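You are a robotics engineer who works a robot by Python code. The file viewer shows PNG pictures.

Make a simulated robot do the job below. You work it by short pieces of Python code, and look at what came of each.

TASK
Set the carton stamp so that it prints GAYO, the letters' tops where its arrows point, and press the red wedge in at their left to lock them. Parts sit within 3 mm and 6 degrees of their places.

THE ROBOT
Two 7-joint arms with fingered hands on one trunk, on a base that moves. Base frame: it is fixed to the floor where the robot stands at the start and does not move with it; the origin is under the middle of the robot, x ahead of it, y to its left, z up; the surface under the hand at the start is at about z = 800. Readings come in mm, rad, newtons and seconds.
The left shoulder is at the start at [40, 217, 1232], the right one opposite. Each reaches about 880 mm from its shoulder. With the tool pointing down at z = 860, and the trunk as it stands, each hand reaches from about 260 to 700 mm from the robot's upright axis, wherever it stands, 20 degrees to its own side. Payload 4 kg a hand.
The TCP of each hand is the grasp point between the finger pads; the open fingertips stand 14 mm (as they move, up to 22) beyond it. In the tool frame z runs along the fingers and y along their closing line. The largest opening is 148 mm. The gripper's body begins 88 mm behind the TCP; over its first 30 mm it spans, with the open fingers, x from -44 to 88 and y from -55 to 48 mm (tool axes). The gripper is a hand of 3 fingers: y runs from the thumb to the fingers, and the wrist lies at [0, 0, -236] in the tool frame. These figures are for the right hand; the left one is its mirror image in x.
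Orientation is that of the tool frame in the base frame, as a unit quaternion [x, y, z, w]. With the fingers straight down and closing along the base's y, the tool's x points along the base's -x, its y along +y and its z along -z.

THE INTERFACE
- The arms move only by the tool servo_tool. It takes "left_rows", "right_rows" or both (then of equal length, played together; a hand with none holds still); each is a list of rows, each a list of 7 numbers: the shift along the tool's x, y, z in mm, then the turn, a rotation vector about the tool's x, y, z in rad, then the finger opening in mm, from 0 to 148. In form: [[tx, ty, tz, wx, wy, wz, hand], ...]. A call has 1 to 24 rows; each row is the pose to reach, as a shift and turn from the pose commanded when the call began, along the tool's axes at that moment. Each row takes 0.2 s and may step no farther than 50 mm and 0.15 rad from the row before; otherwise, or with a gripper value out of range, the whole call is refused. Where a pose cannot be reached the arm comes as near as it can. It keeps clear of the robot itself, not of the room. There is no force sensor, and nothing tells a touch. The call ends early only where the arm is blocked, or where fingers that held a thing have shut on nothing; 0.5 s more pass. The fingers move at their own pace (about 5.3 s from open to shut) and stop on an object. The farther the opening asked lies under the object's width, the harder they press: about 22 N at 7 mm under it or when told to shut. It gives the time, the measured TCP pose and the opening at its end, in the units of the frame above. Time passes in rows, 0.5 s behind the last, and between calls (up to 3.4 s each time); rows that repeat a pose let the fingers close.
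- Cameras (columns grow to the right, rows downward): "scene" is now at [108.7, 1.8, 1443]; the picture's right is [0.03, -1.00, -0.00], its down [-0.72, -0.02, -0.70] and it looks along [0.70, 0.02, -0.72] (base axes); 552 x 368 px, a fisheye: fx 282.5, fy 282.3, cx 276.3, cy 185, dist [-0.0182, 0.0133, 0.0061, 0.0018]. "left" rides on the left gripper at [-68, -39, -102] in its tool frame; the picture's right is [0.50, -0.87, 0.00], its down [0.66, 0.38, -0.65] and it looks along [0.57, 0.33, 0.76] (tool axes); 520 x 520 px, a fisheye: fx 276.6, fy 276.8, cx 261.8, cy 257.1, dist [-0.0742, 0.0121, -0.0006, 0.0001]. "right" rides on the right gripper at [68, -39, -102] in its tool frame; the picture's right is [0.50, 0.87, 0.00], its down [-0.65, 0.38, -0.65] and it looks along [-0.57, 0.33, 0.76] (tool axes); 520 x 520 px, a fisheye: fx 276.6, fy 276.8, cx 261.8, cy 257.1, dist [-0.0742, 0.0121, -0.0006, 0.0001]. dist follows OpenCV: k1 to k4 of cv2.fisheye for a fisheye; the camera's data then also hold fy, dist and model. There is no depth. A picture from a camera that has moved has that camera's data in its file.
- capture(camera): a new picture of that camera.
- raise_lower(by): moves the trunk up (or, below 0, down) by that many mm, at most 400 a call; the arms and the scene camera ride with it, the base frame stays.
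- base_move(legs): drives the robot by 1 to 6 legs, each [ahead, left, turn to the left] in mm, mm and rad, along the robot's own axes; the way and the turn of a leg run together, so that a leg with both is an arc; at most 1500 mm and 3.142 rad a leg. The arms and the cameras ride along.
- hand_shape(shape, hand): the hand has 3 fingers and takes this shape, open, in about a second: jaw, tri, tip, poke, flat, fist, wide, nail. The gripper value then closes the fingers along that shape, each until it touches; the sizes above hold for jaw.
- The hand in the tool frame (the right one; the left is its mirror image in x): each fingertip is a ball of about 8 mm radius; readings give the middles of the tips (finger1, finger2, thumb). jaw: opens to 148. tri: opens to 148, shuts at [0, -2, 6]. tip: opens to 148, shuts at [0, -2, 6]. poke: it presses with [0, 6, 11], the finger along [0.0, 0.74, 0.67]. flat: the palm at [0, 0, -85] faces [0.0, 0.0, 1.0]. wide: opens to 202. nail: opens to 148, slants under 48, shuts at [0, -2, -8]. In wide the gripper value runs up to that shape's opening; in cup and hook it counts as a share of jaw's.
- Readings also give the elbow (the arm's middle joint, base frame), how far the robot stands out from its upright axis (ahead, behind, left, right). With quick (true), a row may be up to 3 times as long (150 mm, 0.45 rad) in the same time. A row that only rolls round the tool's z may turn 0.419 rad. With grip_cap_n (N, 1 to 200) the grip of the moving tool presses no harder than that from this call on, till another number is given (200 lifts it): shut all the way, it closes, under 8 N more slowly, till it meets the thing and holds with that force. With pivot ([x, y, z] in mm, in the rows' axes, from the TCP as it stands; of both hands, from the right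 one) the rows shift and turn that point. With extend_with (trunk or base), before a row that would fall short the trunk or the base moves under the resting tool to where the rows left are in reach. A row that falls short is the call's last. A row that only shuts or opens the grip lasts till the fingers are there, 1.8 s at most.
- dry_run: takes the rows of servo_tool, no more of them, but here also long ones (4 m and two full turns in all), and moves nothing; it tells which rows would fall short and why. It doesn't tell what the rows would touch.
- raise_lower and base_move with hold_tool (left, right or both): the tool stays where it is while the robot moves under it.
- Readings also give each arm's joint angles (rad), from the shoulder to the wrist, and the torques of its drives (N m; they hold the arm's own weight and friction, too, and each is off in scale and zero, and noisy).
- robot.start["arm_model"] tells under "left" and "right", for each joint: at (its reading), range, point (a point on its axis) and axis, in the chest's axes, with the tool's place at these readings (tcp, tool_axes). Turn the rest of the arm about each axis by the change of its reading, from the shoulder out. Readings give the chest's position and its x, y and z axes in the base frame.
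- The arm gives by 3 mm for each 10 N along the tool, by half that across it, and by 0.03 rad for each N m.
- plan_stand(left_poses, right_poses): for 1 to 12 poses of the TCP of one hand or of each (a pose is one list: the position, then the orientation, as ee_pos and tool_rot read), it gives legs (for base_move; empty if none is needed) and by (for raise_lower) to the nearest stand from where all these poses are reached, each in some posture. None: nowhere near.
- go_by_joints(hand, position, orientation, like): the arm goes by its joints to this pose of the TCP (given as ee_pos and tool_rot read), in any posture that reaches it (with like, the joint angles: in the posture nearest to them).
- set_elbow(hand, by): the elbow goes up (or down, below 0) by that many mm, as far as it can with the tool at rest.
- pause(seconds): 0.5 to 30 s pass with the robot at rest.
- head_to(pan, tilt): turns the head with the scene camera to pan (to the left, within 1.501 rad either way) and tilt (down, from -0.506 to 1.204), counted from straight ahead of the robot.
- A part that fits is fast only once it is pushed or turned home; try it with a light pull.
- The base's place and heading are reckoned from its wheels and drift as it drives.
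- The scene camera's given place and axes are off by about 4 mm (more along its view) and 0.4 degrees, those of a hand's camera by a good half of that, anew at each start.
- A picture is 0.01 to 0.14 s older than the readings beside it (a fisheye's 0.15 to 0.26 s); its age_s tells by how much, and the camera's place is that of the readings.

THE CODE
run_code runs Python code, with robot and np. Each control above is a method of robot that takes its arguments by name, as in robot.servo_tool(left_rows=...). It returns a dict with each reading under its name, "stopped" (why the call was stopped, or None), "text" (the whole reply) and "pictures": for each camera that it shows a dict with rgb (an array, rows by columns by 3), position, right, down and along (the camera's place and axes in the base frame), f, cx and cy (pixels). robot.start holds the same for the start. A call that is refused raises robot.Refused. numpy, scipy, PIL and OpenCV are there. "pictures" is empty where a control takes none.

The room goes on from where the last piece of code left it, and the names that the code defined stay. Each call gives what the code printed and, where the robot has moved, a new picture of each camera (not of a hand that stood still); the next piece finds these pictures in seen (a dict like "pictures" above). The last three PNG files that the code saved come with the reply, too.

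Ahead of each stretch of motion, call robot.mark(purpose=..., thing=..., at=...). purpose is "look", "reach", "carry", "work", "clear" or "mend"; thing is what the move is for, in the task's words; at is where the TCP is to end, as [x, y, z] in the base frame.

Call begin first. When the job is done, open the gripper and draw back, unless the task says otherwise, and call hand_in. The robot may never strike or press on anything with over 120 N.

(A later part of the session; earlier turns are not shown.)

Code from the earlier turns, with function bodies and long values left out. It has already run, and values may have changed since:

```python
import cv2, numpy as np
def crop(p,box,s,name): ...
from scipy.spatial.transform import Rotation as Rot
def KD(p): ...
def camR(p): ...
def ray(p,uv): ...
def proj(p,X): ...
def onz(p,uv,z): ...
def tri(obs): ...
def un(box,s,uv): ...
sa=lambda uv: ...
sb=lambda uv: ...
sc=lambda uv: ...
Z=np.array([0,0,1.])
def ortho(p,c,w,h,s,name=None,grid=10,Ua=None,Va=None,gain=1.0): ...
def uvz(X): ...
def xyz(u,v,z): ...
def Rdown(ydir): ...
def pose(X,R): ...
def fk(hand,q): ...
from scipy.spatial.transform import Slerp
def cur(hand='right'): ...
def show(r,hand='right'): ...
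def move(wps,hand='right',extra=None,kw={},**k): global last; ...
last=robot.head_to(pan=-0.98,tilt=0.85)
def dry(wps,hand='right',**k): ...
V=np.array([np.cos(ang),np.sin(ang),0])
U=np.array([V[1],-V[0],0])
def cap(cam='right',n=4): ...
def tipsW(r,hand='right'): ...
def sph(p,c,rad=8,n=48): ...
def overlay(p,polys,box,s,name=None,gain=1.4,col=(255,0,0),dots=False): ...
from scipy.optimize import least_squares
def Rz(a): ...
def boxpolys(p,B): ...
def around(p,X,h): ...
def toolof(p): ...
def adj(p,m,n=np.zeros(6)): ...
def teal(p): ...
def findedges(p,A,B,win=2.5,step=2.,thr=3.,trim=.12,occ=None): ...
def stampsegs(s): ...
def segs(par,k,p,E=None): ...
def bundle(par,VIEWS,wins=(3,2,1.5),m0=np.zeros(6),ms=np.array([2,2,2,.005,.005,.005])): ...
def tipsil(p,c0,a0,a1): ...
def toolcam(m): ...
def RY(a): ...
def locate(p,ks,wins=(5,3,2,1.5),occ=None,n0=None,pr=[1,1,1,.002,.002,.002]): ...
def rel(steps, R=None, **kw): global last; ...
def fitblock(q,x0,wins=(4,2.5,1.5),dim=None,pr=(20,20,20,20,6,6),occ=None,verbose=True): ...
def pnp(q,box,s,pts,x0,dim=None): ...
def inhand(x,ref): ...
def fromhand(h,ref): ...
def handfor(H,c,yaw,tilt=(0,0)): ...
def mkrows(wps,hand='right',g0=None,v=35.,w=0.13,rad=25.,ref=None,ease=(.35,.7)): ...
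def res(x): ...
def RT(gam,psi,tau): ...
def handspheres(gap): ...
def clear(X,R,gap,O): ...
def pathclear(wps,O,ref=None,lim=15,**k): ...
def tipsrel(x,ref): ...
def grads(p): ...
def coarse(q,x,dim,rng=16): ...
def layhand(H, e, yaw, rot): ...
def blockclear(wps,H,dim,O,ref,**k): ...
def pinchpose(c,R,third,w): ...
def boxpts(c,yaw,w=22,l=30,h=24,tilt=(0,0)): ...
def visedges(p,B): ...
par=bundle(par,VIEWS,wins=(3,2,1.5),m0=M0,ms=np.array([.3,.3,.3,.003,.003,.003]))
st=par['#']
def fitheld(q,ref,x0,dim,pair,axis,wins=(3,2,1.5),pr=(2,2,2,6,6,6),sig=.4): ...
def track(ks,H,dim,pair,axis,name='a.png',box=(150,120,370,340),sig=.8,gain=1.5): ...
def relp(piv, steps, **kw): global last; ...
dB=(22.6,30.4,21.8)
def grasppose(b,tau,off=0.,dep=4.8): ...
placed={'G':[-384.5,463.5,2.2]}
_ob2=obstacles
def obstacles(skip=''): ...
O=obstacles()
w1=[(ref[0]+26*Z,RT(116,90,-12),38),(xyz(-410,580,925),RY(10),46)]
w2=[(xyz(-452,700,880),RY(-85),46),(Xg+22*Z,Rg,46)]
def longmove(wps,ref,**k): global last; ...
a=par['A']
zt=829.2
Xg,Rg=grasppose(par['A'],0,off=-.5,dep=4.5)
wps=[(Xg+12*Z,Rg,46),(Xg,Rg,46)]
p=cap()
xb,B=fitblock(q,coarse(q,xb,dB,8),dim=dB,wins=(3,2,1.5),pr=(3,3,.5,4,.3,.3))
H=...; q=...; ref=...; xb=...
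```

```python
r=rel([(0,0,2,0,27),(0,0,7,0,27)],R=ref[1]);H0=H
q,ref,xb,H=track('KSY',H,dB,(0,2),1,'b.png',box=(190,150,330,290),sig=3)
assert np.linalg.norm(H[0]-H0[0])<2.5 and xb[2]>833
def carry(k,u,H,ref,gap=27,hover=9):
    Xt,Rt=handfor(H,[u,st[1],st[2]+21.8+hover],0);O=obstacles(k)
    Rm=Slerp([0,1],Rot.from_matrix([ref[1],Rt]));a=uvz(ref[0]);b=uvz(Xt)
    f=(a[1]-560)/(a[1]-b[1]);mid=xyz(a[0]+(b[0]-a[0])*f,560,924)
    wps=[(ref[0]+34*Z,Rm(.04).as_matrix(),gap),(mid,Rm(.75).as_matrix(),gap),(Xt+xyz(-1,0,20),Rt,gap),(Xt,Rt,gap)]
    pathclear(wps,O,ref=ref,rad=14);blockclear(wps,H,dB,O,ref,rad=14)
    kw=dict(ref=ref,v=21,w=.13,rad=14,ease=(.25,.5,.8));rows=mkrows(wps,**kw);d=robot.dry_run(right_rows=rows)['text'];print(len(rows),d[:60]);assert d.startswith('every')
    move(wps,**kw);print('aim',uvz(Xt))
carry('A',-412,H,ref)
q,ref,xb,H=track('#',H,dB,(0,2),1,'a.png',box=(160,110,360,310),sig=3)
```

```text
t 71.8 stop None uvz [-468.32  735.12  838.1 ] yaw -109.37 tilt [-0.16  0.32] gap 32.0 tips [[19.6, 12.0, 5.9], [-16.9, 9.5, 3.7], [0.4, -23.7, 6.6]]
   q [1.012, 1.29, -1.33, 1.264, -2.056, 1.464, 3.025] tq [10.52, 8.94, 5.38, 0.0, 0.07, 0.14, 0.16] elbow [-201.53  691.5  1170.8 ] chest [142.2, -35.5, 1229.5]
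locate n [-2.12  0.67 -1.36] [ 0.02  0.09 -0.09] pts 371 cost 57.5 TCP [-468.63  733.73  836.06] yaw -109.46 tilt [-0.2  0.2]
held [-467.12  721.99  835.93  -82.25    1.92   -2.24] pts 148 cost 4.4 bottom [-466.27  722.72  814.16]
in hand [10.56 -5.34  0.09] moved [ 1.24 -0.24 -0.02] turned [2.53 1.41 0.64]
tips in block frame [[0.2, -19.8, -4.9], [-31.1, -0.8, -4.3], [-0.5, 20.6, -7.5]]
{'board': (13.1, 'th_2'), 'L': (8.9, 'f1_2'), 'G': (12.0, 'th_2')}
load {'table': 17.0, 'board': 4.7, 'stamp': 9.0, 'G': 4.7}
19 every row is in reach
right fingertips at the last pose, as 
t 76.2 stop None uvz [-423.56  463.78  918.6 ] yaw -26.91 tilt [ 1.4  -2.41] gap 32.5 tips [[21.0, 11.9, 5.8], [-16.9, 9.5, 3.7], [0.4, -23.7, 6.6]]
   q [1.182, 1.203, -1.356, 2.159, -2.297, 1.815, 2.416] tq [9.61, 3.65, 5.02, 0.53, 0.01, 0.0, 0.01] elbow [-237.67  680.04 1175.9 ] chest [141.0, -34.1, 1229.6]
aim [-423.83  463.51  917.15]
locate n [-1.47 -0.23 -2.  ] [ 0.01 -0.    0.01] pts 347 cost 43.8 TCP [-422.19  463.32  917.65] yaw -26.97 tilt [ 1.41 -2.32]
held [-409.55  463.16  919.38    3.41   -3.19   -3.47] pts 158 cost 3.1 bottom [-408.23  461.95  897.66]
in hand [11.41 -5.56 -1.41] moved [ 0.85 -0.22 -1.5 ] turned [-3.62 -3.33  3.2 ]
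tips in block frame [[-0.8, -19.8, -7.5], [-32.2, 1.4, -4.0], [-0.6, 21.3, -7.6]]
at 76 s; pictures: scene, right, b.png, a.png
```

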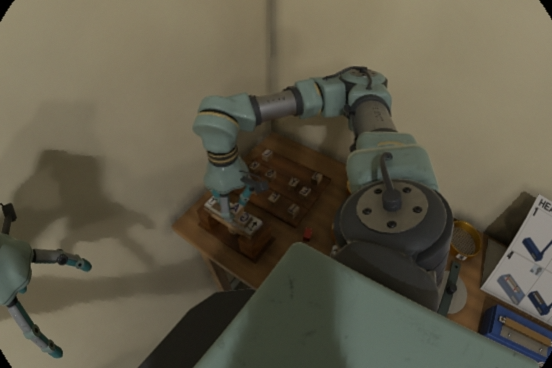

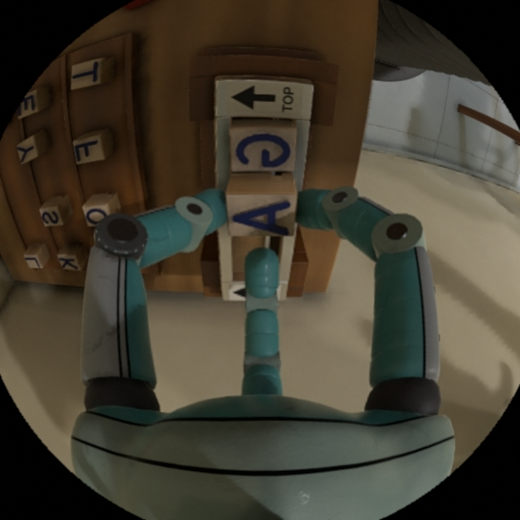

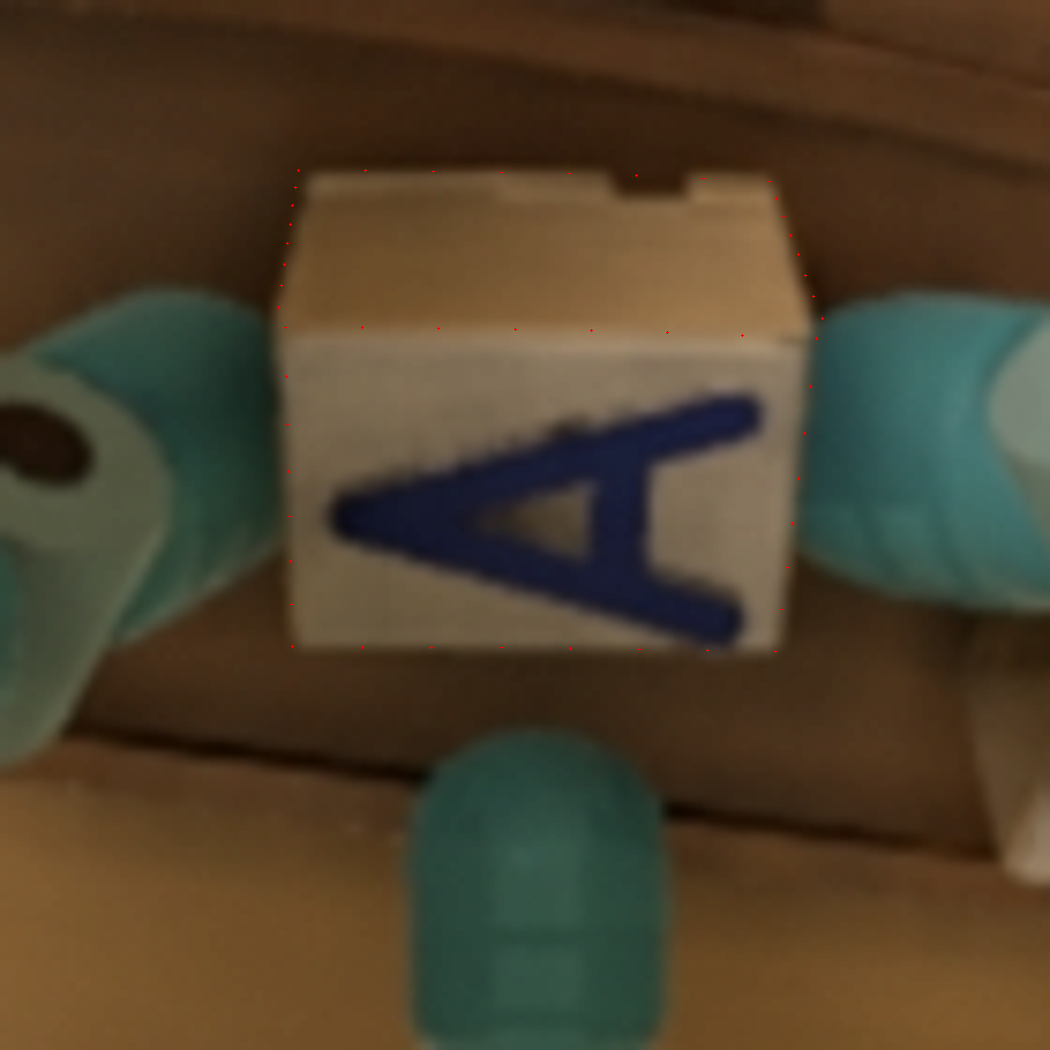

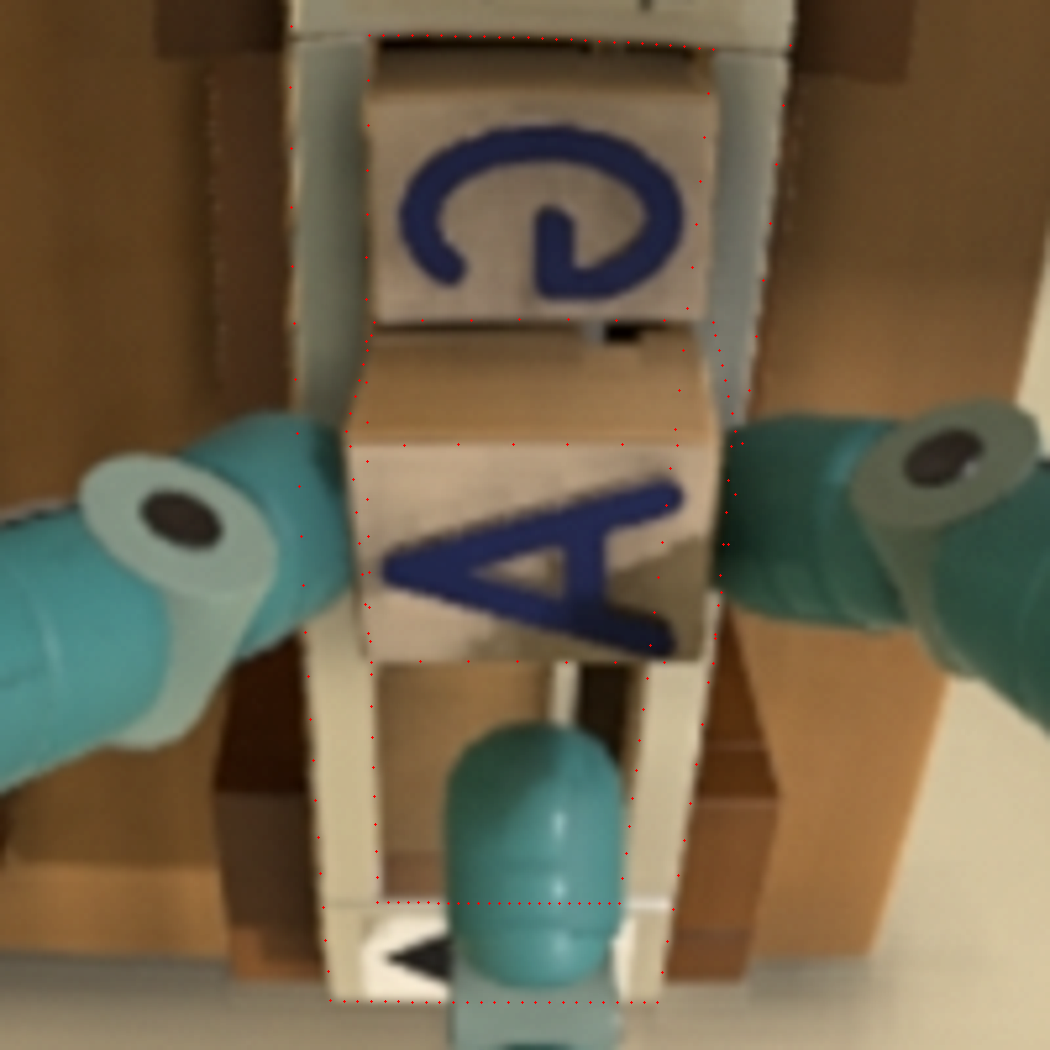

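```python
def occluder(p,boxes,m=2.0):
    hs=[cv2.convexHull(proj(p,B).astype(np.float32)) for B in boxes]
    return lambda X:any(cv2.pointPolygonTest(h,tuple(map(float,proj(p,X))),True)>-m for h in hs)
def placedboxes(): return [boxpts([b[0],b[1],st[2]+12],b[2],22.6,30.4,12) for b in placed.values()]
def locst(p,extra=[]):
    q,ref=locate(p,'#',wins=(6,4,2));n=np.r_[ref[0]-toolof(p)[0],np.zeros(3)]
    return locate(p,'#',wins=(3,2,1.5),occ=occluder(q,placedboxes()+extra),n0=n)
p=cap();q,ref=locst(p,[boxpts(xb[:3],xb[3],*dB)])
x=pnp(q,(160,110),5.25,{2:(352,446),1:(718,443),0:(702,660),3:(365,660),6:(372,335),5:(702,332)},xb,dim=dB)
x2,B=fitheld(q,ref,x,dB,(0,2),1,wins=(1.2,1.2),sig=3);tipsrel(x2,ref)
overlay(q,boxpolys(q,B),(205,140,315,250),9,'a.png',dots=True,gain=1.8)
xG,BG=fitblock(q,coarse(q,[-384.5,463.5,898.5,2,0,0],(22.6,30.4,12),5),dim=(22.6,30.4,12),wins=(2,1.5),pr=(3,3,3,4,1,1))
```

```text
locate n [-1.46 -0.24 -1.95] [ 0.   -0.    0.01] pts 346 cost 47.8 TCP [-422.19  463.33  917.7 ] yaw -26.97 tilt [ 1.42 -2.32]
locate n [-1.59 -0.29 -2.19] [ 0.02 -0.02  0.  ] pts 272 cost 28.9 TCP [-422.13  463.28  917.49] yaw -26.98 tilt [ 1.39 -2.32]
pnp [-411.11  463.44  916.23    3.11   -2.85   -0.78] 0.5471047366113472
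held [-411.39  463.51  916.03    3.09   -3.01   -0.71] pts 149 cost 1.2 bottom [-411.12  462.36  894.26]
tips in block frame [[1.5, -20.5, -4.3], [-30.1, 0.6, -2.4], [1.6, 20.6, -4.6]]
block [-385.43  463.32  899.78    2.24    0.12   -0.54] pts 180 cost 16.1 bottom [-385.37  463.33  893.03]
at 76 s; pictures: a.png
```

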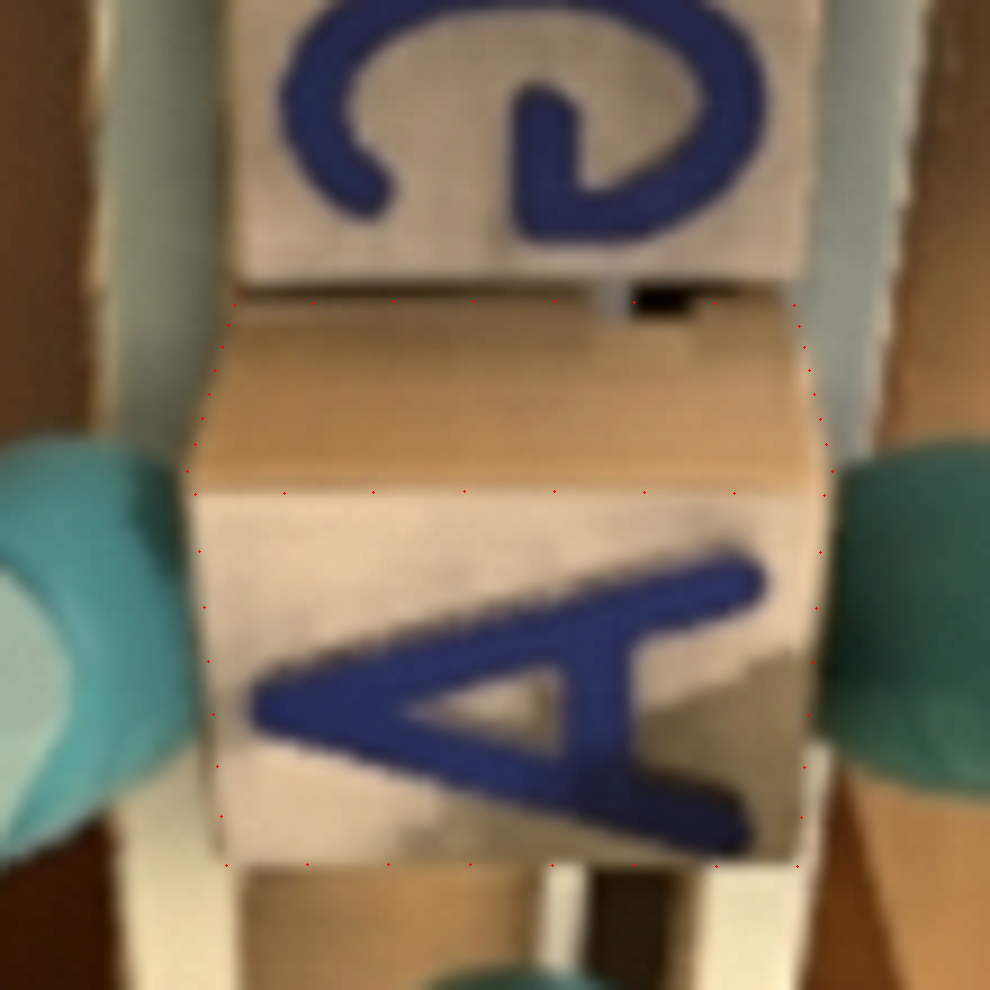

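```python
H=inhand(x2,ref)
def track2(H,name='a.png',dim=None,box=(195,130,325,260)):
    dim=dim or dB
    p=cap();q,ref=locate(p,'#',wins=(6,4,2));x=fromhand(H,ref);q,ref=locst(p,[boxpts(x[:3],x[3],*dim,tilt=x[4:])])
    best=None;x0=fromhand(H,ref);occ=occluder(q,placedboxes(),1.5)
    hid=lambda X:occ(X) and X[2]<st[2]+11 or X[2]<st[2]-.5 and abs(X@V-st[1])>13
    bp=lambda x:boxpts(x[:3],x[3],*dim,tilt=x[4:]);x=x0.copy()
    for win in (2.5,1.8,1.3,1.2):
        B=bp(x);O=[(i,j)+e for i,j in visedges(q,B) for e in findedges(q,B[i],B[j],win if max(i,j)<4 else min(win,1.5),step=1.5,thr=2.,occ=hid)]
        i,j,t,e,nn,w=[np.array(a) for a in zip(*O)];w=np.sqrt(w)
        def res(x):
            B=bp(x);a=((proj(q,B[i]+t[:,None]*(B[j]-B[i]))-e)*nn).sum(1)/.5
            return np.r_[w*np.sign(a)*np.sqrt(np.log1p(a*a))*.5,(x-x0)/[1.5,1.5,1.5,5,5,3]]
        s=least_squares(res,x,x_scale='jac');x=s.x
    B=bp(x);H2=inhand(x,ref);print('HELD',x,'pts',len(t),'cost %.1f'%s.cost,'foot rel slot',uvz(B[4:8].mean(0))-[0,st[1],st[2]])
    print('moved',H2[0]-H[0],'turned',np.degrees(Rot.from_matrix(H[1].T@H2[1]).as_rotvec()));tipsrel(x,ref)
    overlay(q,boxpolys(q,B),box,1000/(box[2]-box[0]),name,dots=True,gain=1.7);return q,ref,x,H2
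Xt,Rt=handfor(H,[-411,st[1],st[2]+21.8+1.5],0)
r=move([(Xt+2.5*Z,Rt,27),(Xt,Rt,27)],ref=ref,v=2.5,w=.04,rad=1);print('aim',uvz(Xt))
q,ref,xb,H=track2(H)
```

```text
t 77.4 stop None uvz [-422.56  464.61  912.9 ] yaw -30.36 tilt [0.63 0.51] gap 32.5 tips [[21.0, 11.9, 5.8], [-16.9, 9.5, 3.7], [0.4, -23.7, 6.6]]
   q [1.178, 1.182, -1.374, 2.182, -2.374, 1.852, 2.503] tq [10.28, 3.66, 5.03, 0.16, 0.02, -0.02, 0.0] elbow [-245.44  679.06 1171.6 ] chest [141.0, -34.0, 1229.6]
aim [-421.72  463.7   911.43]
locate n [-0.83  0.09 -0.62] [0.05 0.   0.09] pts 367 cost 48.2 TCP [-421.86  463.16  912.33] yaw -30.30 tilt [0.55 0.42]
locate n [-0.83  0.09 -0.62] [0.05 0.   0.09] pts 367 cost 48.2 TCP [-421.86  463.16  912.33] yaw -30.30 tilt [0.55 0.42]
locate n [-0.86  0.08 -0.61] [0.05 0.   0.09] pts 286 cost 21.3 TCP [-421.83  463.15  912.34] yaw -30.30 tilt [0.55 0.42]
HELD [-410.84  462.94  911.22    0.65   -1.46    0.13] pts 117 cost 1.1 foot rel slot [-410.89   -1.05    2.88]
moved [ 0.18 -0.22 -0.48] turned [-1.24 -0.03  0.82]
tips in block frame [[1.0, -20.5, -5.2], [-30.3, 1.0, -2.8], [1.6, 20.6, -4.7]]
at 77 s; pictures: scene, right, a.png
```

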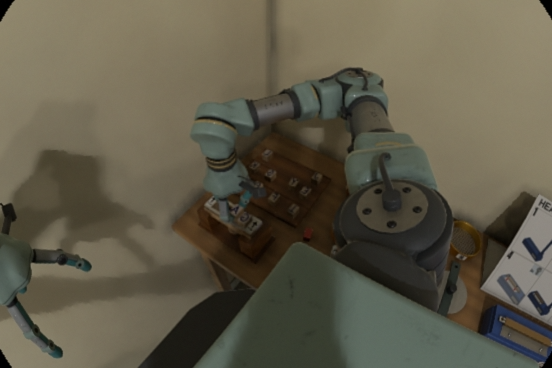

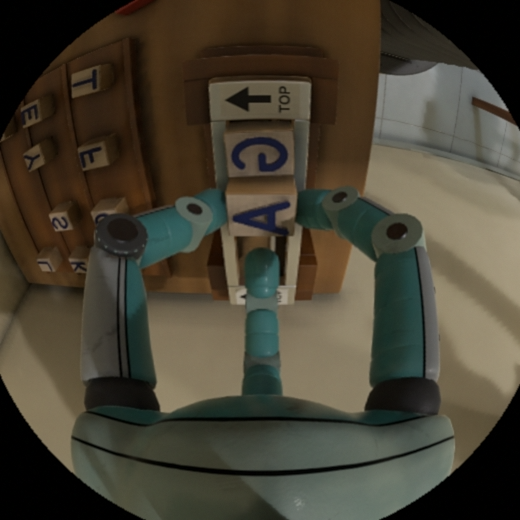

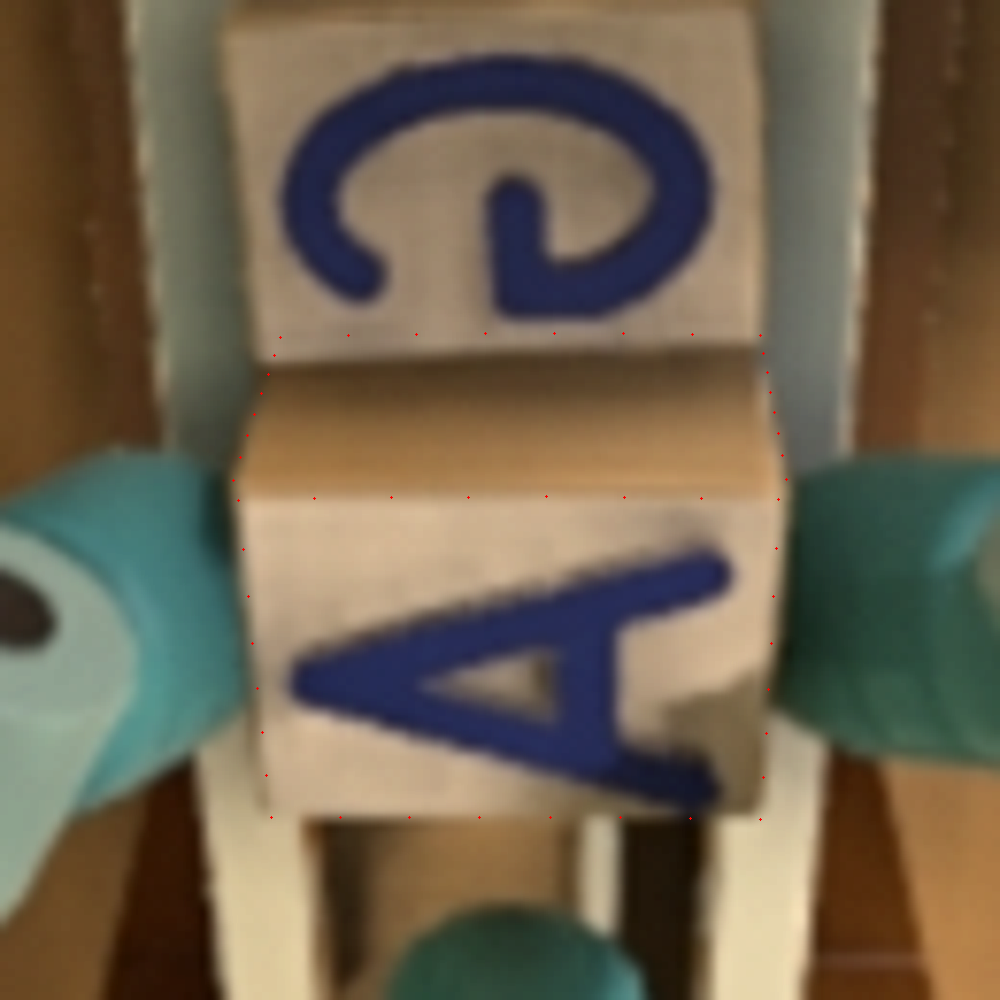

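```python
def foot(x,dim=None):
    dim=dim or dB;return uvz(boxpts(x[:3],x[3],*dim,tilt=x[4:])[4:8].mean(0))
r=relp(foot(xb),[(0,.8,-.6,.4,0,-.4,27),(0,1.2,-1.8,.8,0,-.7,27)])
q,ref,xb,H=track2(H)
f=foot(xb)
if abs(f[1]-st[1])<.5 and abs(xb[3])<1.2:
    d=st[1]-f[1];r=relp(f,[(0,d,-1.5,0,0,0,27),(0,d,-3.5,0,0,0,27),(0,d,-6,0,0,0,27)])
    q,ref,xb,H=track2(H,'b.png')
```

```text
t 78.2 stop None uvz [-421.5   466.23  911.5 ] yaw -30.70 tilt [0.76 1.17] gap 32.5 tips [[21.0, 11.9, 5.8], [-16.9, 9.5, 3.7], [0.4, -23.7, 6.6]]
   q [1.176, 1.178, -1.379, 2.182, -2.388, 1.861, 2.512] tq [10.14, 4.41, 4.73, 0.91, 0.1, -0.09, 0.05] elbow [-243.15  676.52 1173.1 ] chest [141.0, -34.0, 1229.6]
locate n [-1.45  0.78 -2.48] [ 0.06  0.05 -0.06] pts 380 cost 59.8 TCP [-421.53  464.78  909.72] yaw -30.81 tilt [0.76 0.97]
locate n [-1.45  0.78 -2.48] [ 0.06  0.05 -0.06] pts 380 cost 59.8 TCP [-421.53  464.78  909.72] yaw -30.81 tilt [0.76 0.97]
locate n [-1.49  0.81 -2.47] [ 0.03  0.05 -0.07] pts 288 cost 24.2 TCP [-421.5   464.76  909.7 ] yaw -30.82 tilt [0.78 0.98]
HELD [-410.52  464.46  908.64    0.28   -0.92   -0.12] pts 110 cost 1.2 foot rel slot [-410.47    0.68    0.29]
moved [ 0.01  0.   -0.02] turned [-0.02 -0.04  0.15]
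tips in block frame [[0.9, -20.5, -5.3], [-30.3, 1.1, -2.8], [1.7, 20.6, -4.7]]
at 78 s; pictures: scene, a.png
```

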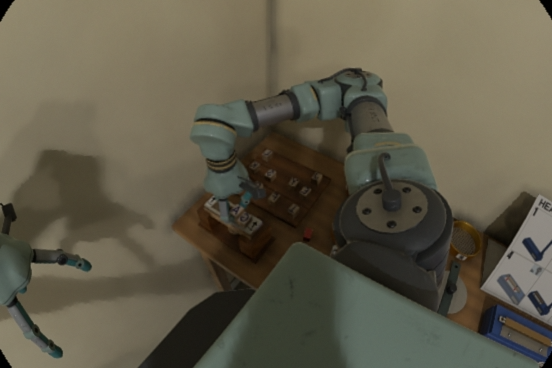

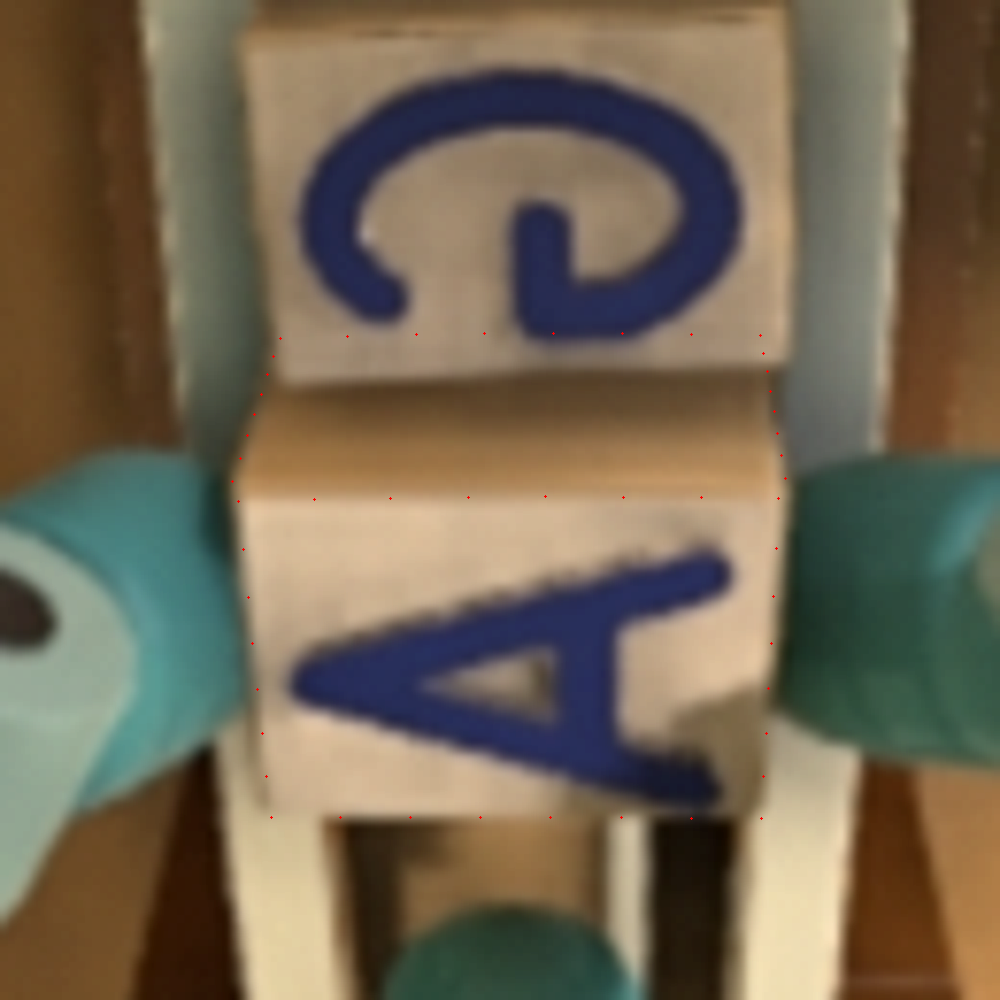

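```python
r=relp(foot(xb),[(0,-.7,0,0,0,0,27),(0,-.8,-1,0,0,0,27),(0,-.8,-2.5,0,0,0,27),(0,-.8,-4,0,0,0,27)])
q,ref,xb,H=track2(H)
```

```text
t 79.2 stop None uvz [-423.2   465.51  906.4 ] yaw -30.70 tilt [0.69 1.08] gap 32.5 tips [[21.0, 11.9, 5.8], [-16.9, 9.5, 3.7], [0.4, -23.7, 6.6]]
   q [1.171, 1.175, -1.381, 2.173, -2.389, 1.855, 2.512] tq [9.99, 3.15, 4.54, 0.36, -0.19, -0.09, 0.11] elbow [-248.42  672.89 1169.2 ] chest [140.9, -34.1, 1229.6]
locate n [-2.2  -0.61 -1.34] [0.03 0.07 0.02] pts 381 cost 52.9 TCP [-422.76  464.67  907.42] yaw -30.78 tilt [0.65 1.1 ]
locate n [-2.2  -0.61 -1.34] [0.03 0.07 0.02] pts 381 cost 52.9 TCP [-422.76  464.67  907.42] yaw -30.78 tilt [0.65 1.1 ]
locate n [-2.27 -0.63 -1.31] [0.03 0.05 0.01] pts 303 cost 26.2 TCP [-422.72  464.65  907.46] yaw -30.79 tilt [0.63 1.11]
HELD [-411.58  464.33  906.76    0.27   -1.05   -0.61] pts 108 cost 1.3 foot rel slot [-411.35    0.5    -1.58]
moved [ 0.15 -0.07 -0.39] turned [-0.26 -0.64 -0.04]
tips in block frame [[0.7, -20.4, -5.8], [-30.5, 1.1, -2.9], [1.4, 20.7, -5.0]]
at 79 s; pictures: scene, a.png
```

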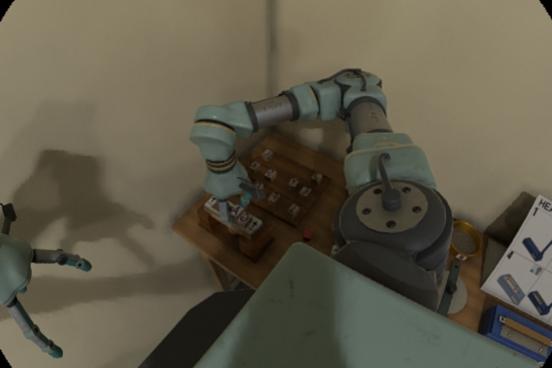

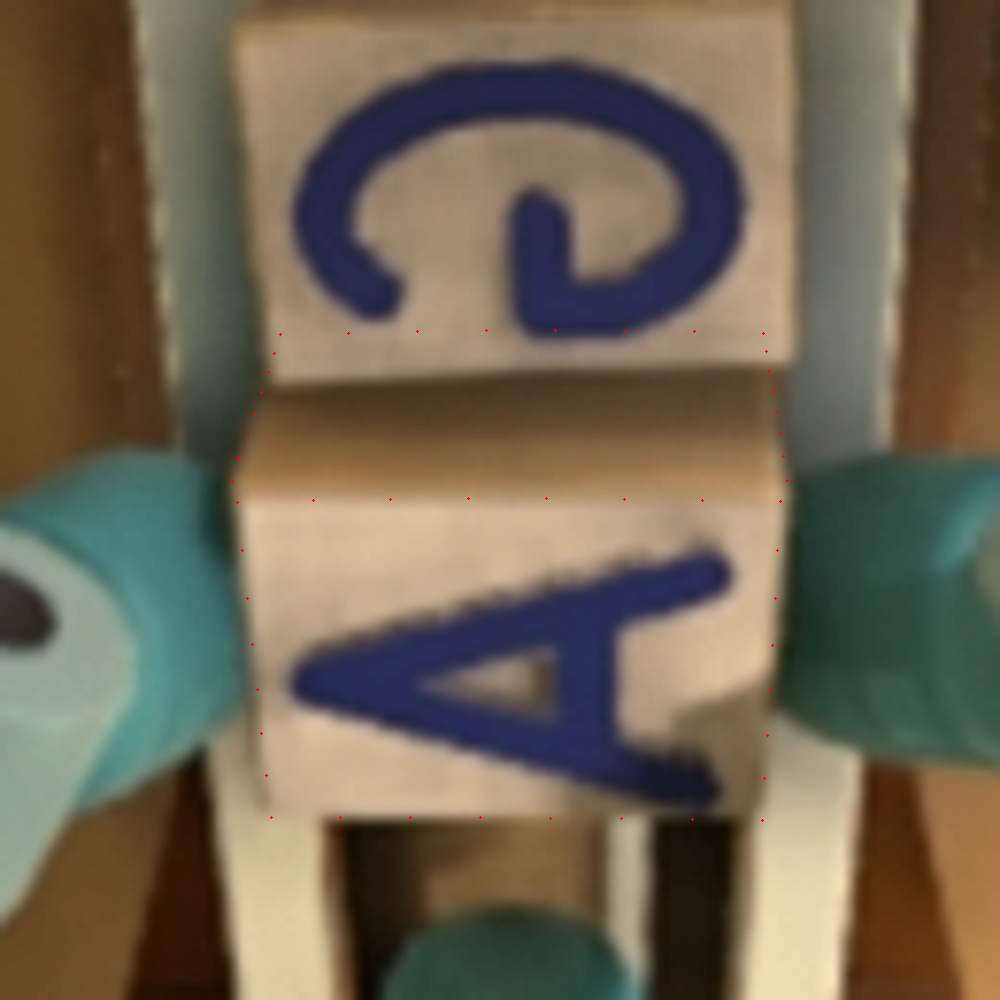

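```python
r=relp(foot(xb),[(0,-.3,-1.5,0,0,0,27),(1,-.4,-3.2,0.3,0,0,27),(3,-.5,-4.2,.5,0,0,27),(5,-.5,-4.4,.5,0,0,27),(6.3,-.5,-4.4,.5,0,0,27)])
q,ref,xb,H=track2(H,box=(180,95,345,260))
xG,BG=fitblock(q,coarse(q,xG,(22.6,30.4,12),5),dim=(22.6,30.4,12),wins=(2,1.5),pr=(3,3,3,4,1,1))
```

```text
t 80.6 stop None uvz [-419.54  464.67  903.8 ] yaw -30.58 tilt [0.35 1.39] gap 34.0 tips [[17.4, 13.6, 4.3], [-16.9, 9.5, 3.7], [0.2, -23.3, 4.5]]
   q [1.154, 1.182, -1.382, 2.196, -2.409, 1.847, 2.532] tq [7.39, 4.27, 3.04, 1.43, 0.51, 0.54, 0.12] elbow [-243.12  676.66 1167.  ] chest [140.7, -33.7, 1229.6]
locate n [-1.6  -1.   -1.01] [0.03 0.02 0.01] pts 379 cost 55.4 TCP [-417.91  463.6   902.79] yaw -30.70 tilt [0.33 1.36]
locate n [-1.6  -1.   -1.01] [0.03 0.02 0.01] pts 379 cost 55.4 TCP [-417.91  463.6   902.79] yaw -30.70 tilt [0.33 1.36]
locate n [-1.63 -1.05 -1.01] [0.03 0.01 0.01] pts 318 cost 32.8 TCP [-417.86  463.61  902.79] yaw -30.70 tilt [0.33 1.37]
HELD [-406.58  462.98  901.97    1.3     1.44   -0.89] pts 76 cost 2.1 foot rel slot [-406.24    0.1    -6.37]
moved [0.28 0.21 0.06] turned [ 2.22 -0.61  0.92]
tips in block frame [[-3.7, -19.9, -3.4], [-30.6, 1.8, -2.5], [1.2, 20.6, -3.7]]
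block [-382.76  463.78  902.92   -1.68   -0.23   -2.57] pts 179 cost 18.8 bottom [-382.46  463.75  896.18]
at 81 s; pictures: scene, right, a.png
```

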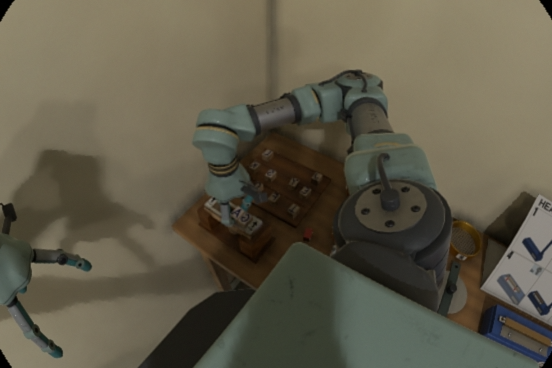

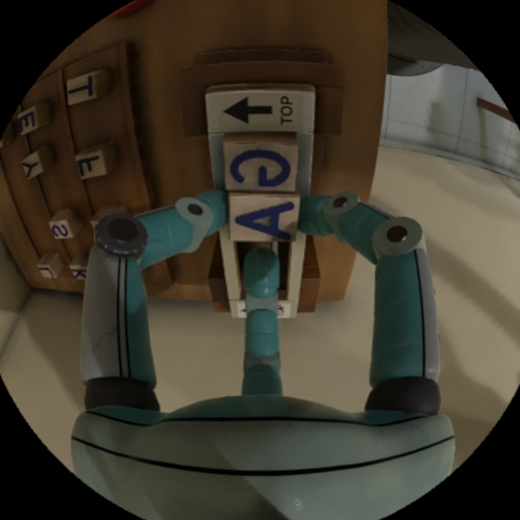

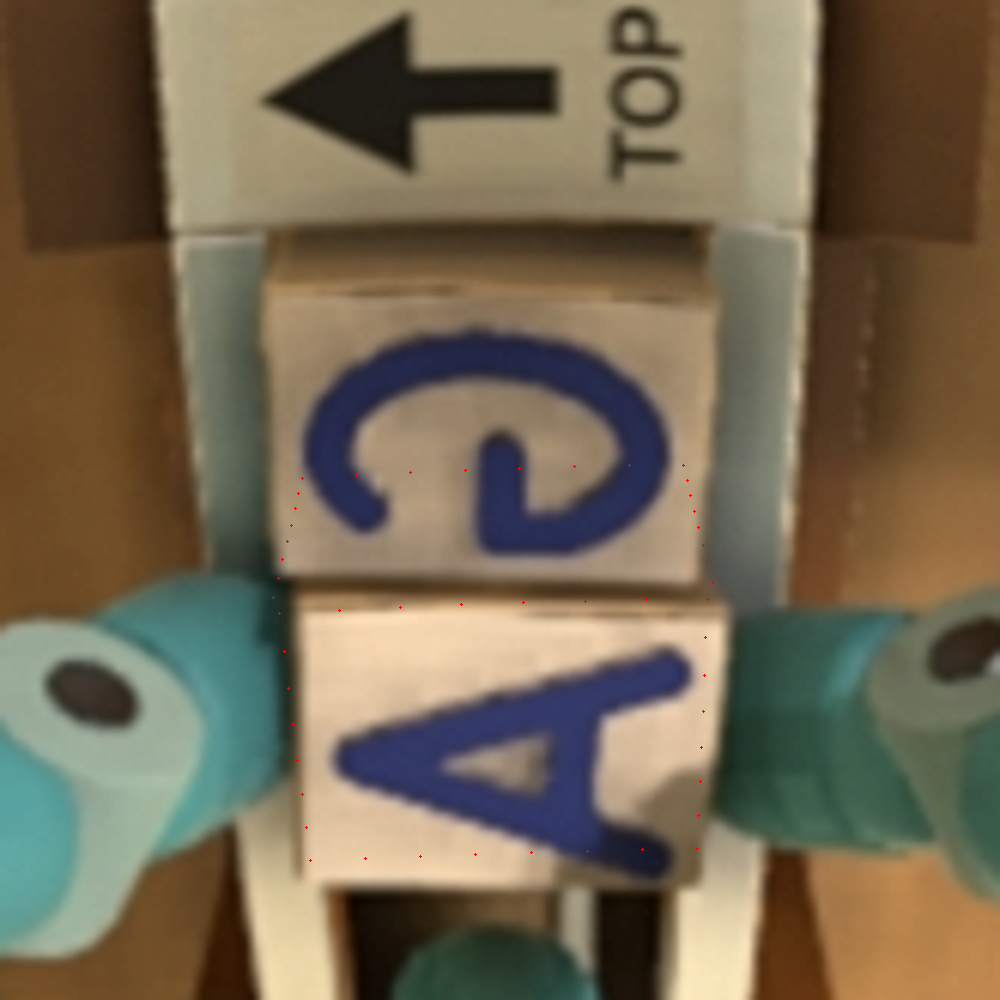

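```python
robot.mark(purpose='clear',thing='letter A',at=(ref[0]+25*Z).tolist())
r=rel([(-.5,0,1.2,0,27),(-1,0,2.5,0,33),(-1,0,2.5,0,44),(-1,0,2.5,0,44)],R=ref[1])
p=cap();placed['A']=[-406.5,463.5,0];q,ref=locst(p);dT=(22.6,30.4,12)
def fittop(q,x0,dim=dT,wins=(2.5,1.8,1.3),pr=(3,1,3,3,1,1)):
    x=np.array(x0,float);x0=x.copy();bp=lambda x:boxpts(x[:3],x[3],*dim,tilt=x[4:])
    for win in wins:
        B=bp(x);O=[(i,j)+e for i,j in[(0,1),(1,2),(2,3),(0,3)] for e in findedges(q,B[i],B[j],win,step=1.5,thr=2.)]
        i,j,t,e,nn,w=[np.array(a) for a in zip(*O)];w=np.sqrt(w)
        def res(x):
            B=bp(x);a=((proj(q,B[i]+t[:,None]*(B[j]-B[i]))-e)*nn).sum(1)/.5;return np.r_[w*np.sign(a)*np.sqrt(np.log1p(a*a))*.5,(x-x0)/pr]
        x=least_squares(res,x,x_scale='jac').x
    print('top',x,len(t));return x
ortho(q,xyz(-425,st[1],st[2]+12),150,64,7,'a.png',10,gain=1.7);print(uvz(q['position']))
overlay(q,[],(180,95,345,260),6,'b.png',gain=1.7)
xG=fittop(q,[-384,463.5,899,0,0,0]);xA=fittop(q,[-406.8,463.5,899,0,0,0])
```

```text
t 82.0 stop None uvz [-418.92  465.36  903.5 ] yaw -30.83 tilt [0.51 1.4 ] gap 42.1 tips [[21.8, 16.3, 5.2], [-20.8, 11.4, 3.6], [-0.7, -27.6, 5.2]]
   q [1.159, 1.178, -1.382, 2.196, -2.407, 1.854, 2.531] tq [10.65, 3.43, 4.66, 0.61, 0.08, -0.02, 0.02] elbow [-242.95  676.41 1169.1 ] chest [141.0, -34.1, 1229.6]
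locate n [-0.94  0.16 -2.26] [0.03 0.04 0.12] pts 373 cost 46.6 TCP [-417.28  463.85  903.38] yaw -30.78 tilt [0.53 1.42]
locate n [-0.98  0.15 -2.31] [0.03 0.03 0.11] pts 324 cost 30.8 TCP [-417.26  463.84  903.33] yaw -30.79 tilt [0.52 1.43]
[-341.78  459.83 1004.44]
top [-382.98  463.58  900.39   -1.2    -0.06    0.09] 128
top [-407.32  462.9   898.53    1.88    0.17   -0.1 ] 84
at 82 s; pictures: scene, right, a.png, b.png
```

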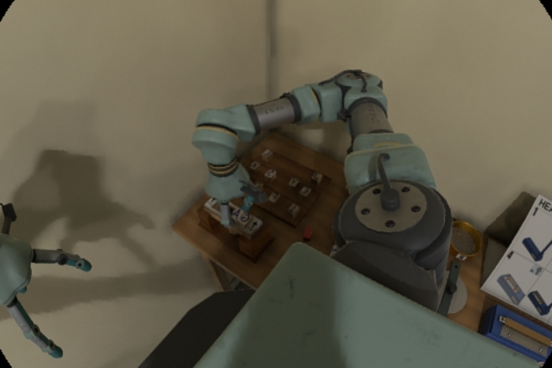

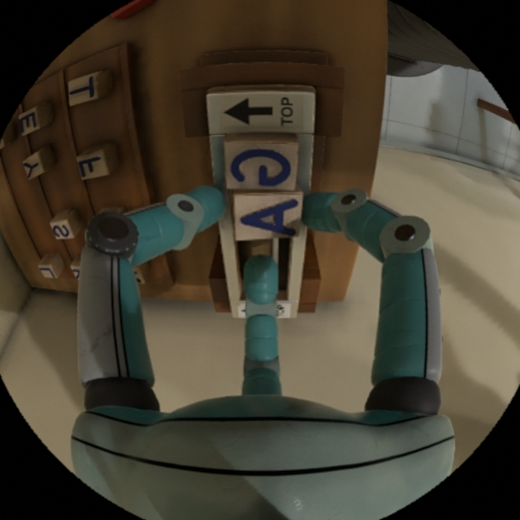

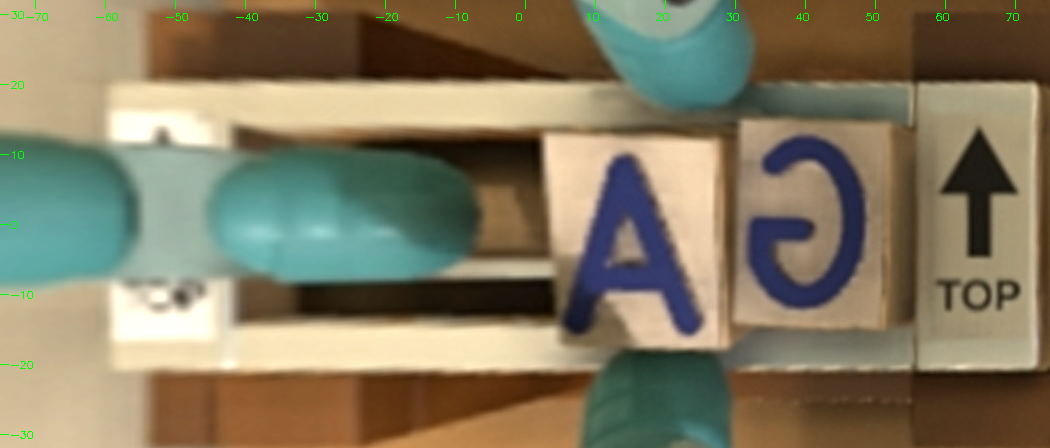

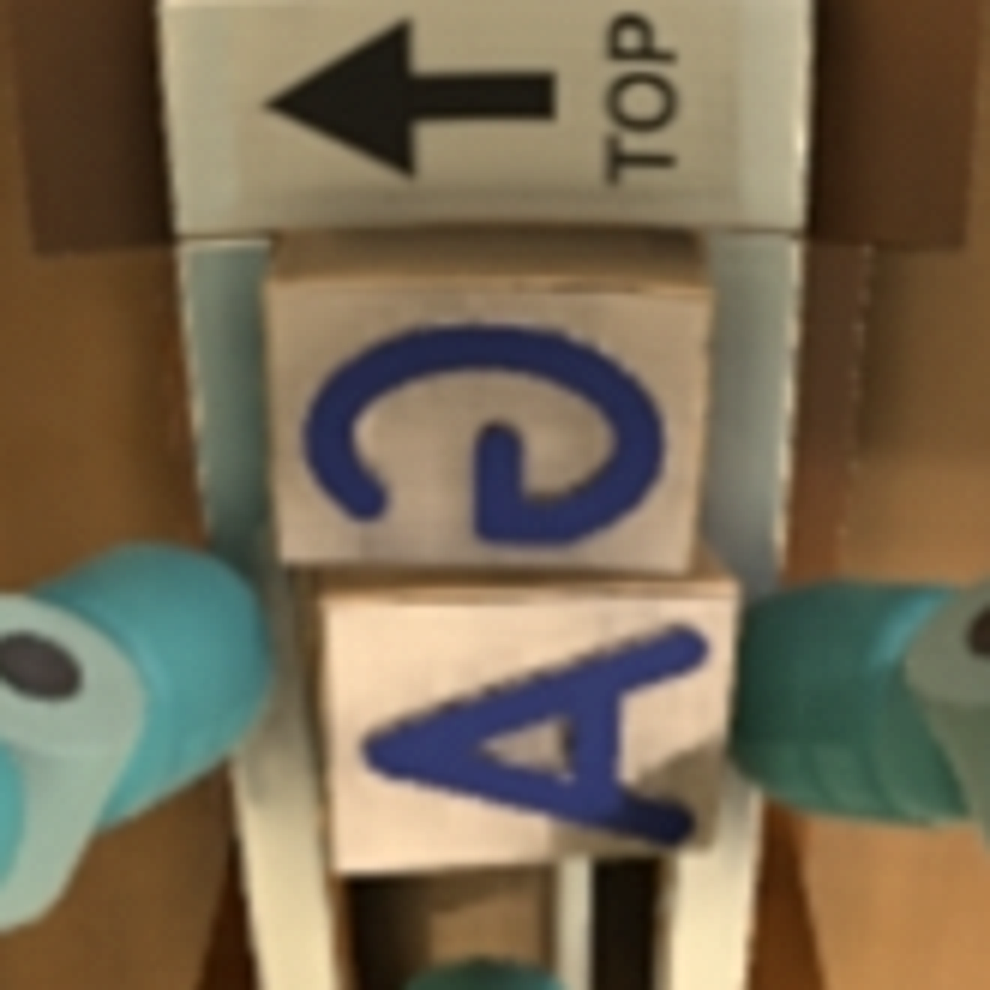

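```python
x=pnp(q,(180,95),6,{2:(322,600),1:(730,602),0:(712,851),3:(338,875)},[-407,462,901,0,5,0],dim=dB)
r=rel([(0,0,3,0,44),(0,0,8,0,44)],R=ref[1])
p=cap();q,ref=locst(p)
ortho(q,xyz(-425,st[1],st[2]+12),150,64,7,'a.png',10,gain=1.7);print(uvz(q['position']))
overlay(q,[],(180,95,345,260),6,'b.png',gain=1.7)
```

```text
pnp [-408.01  460.67  900.46   -1.53    7.13    8.21] 1.6197894323481967
t 83.0 stop None uvz [-418.22  465.24  913.4 ] yaw -30.83 tilt [0.51 1.4 ] gap 43.7 tips [[25.7, 14.9, 5.6], [-25.8, 14.7, 6.5], [-0.5, -28.8, 5.2]]
   q [1.175, 1.183, -1.377, 2.203, -2.4, 1.874, 2.524] tq [10.99, 3.98, 5.37, 0.23, 0.14, 0.04, 0.04] elbow [-243.36  678.21 1172.5 ] chest [141.0, -34.0, 1229.6]
locate n [-0.07  0.   -1.59] [ 0.02 -0.    0.01] pts 405 cost 58.2 TCP [-417.24  463.69  910.94] yaw -30.78 tilt [0.54 1.49]
locate n [-0.08 -0.04 -1.66] [ 0.01 -0.    0.02] pts 326 cost 31.8 TCP [-417.19  463.7   910.86] yaw -30.77 tilt [0.55 1.5 ]
[-341.75  459.6  1011.99]
at 83 s; pictures: scene, right, a.png, b.png
```

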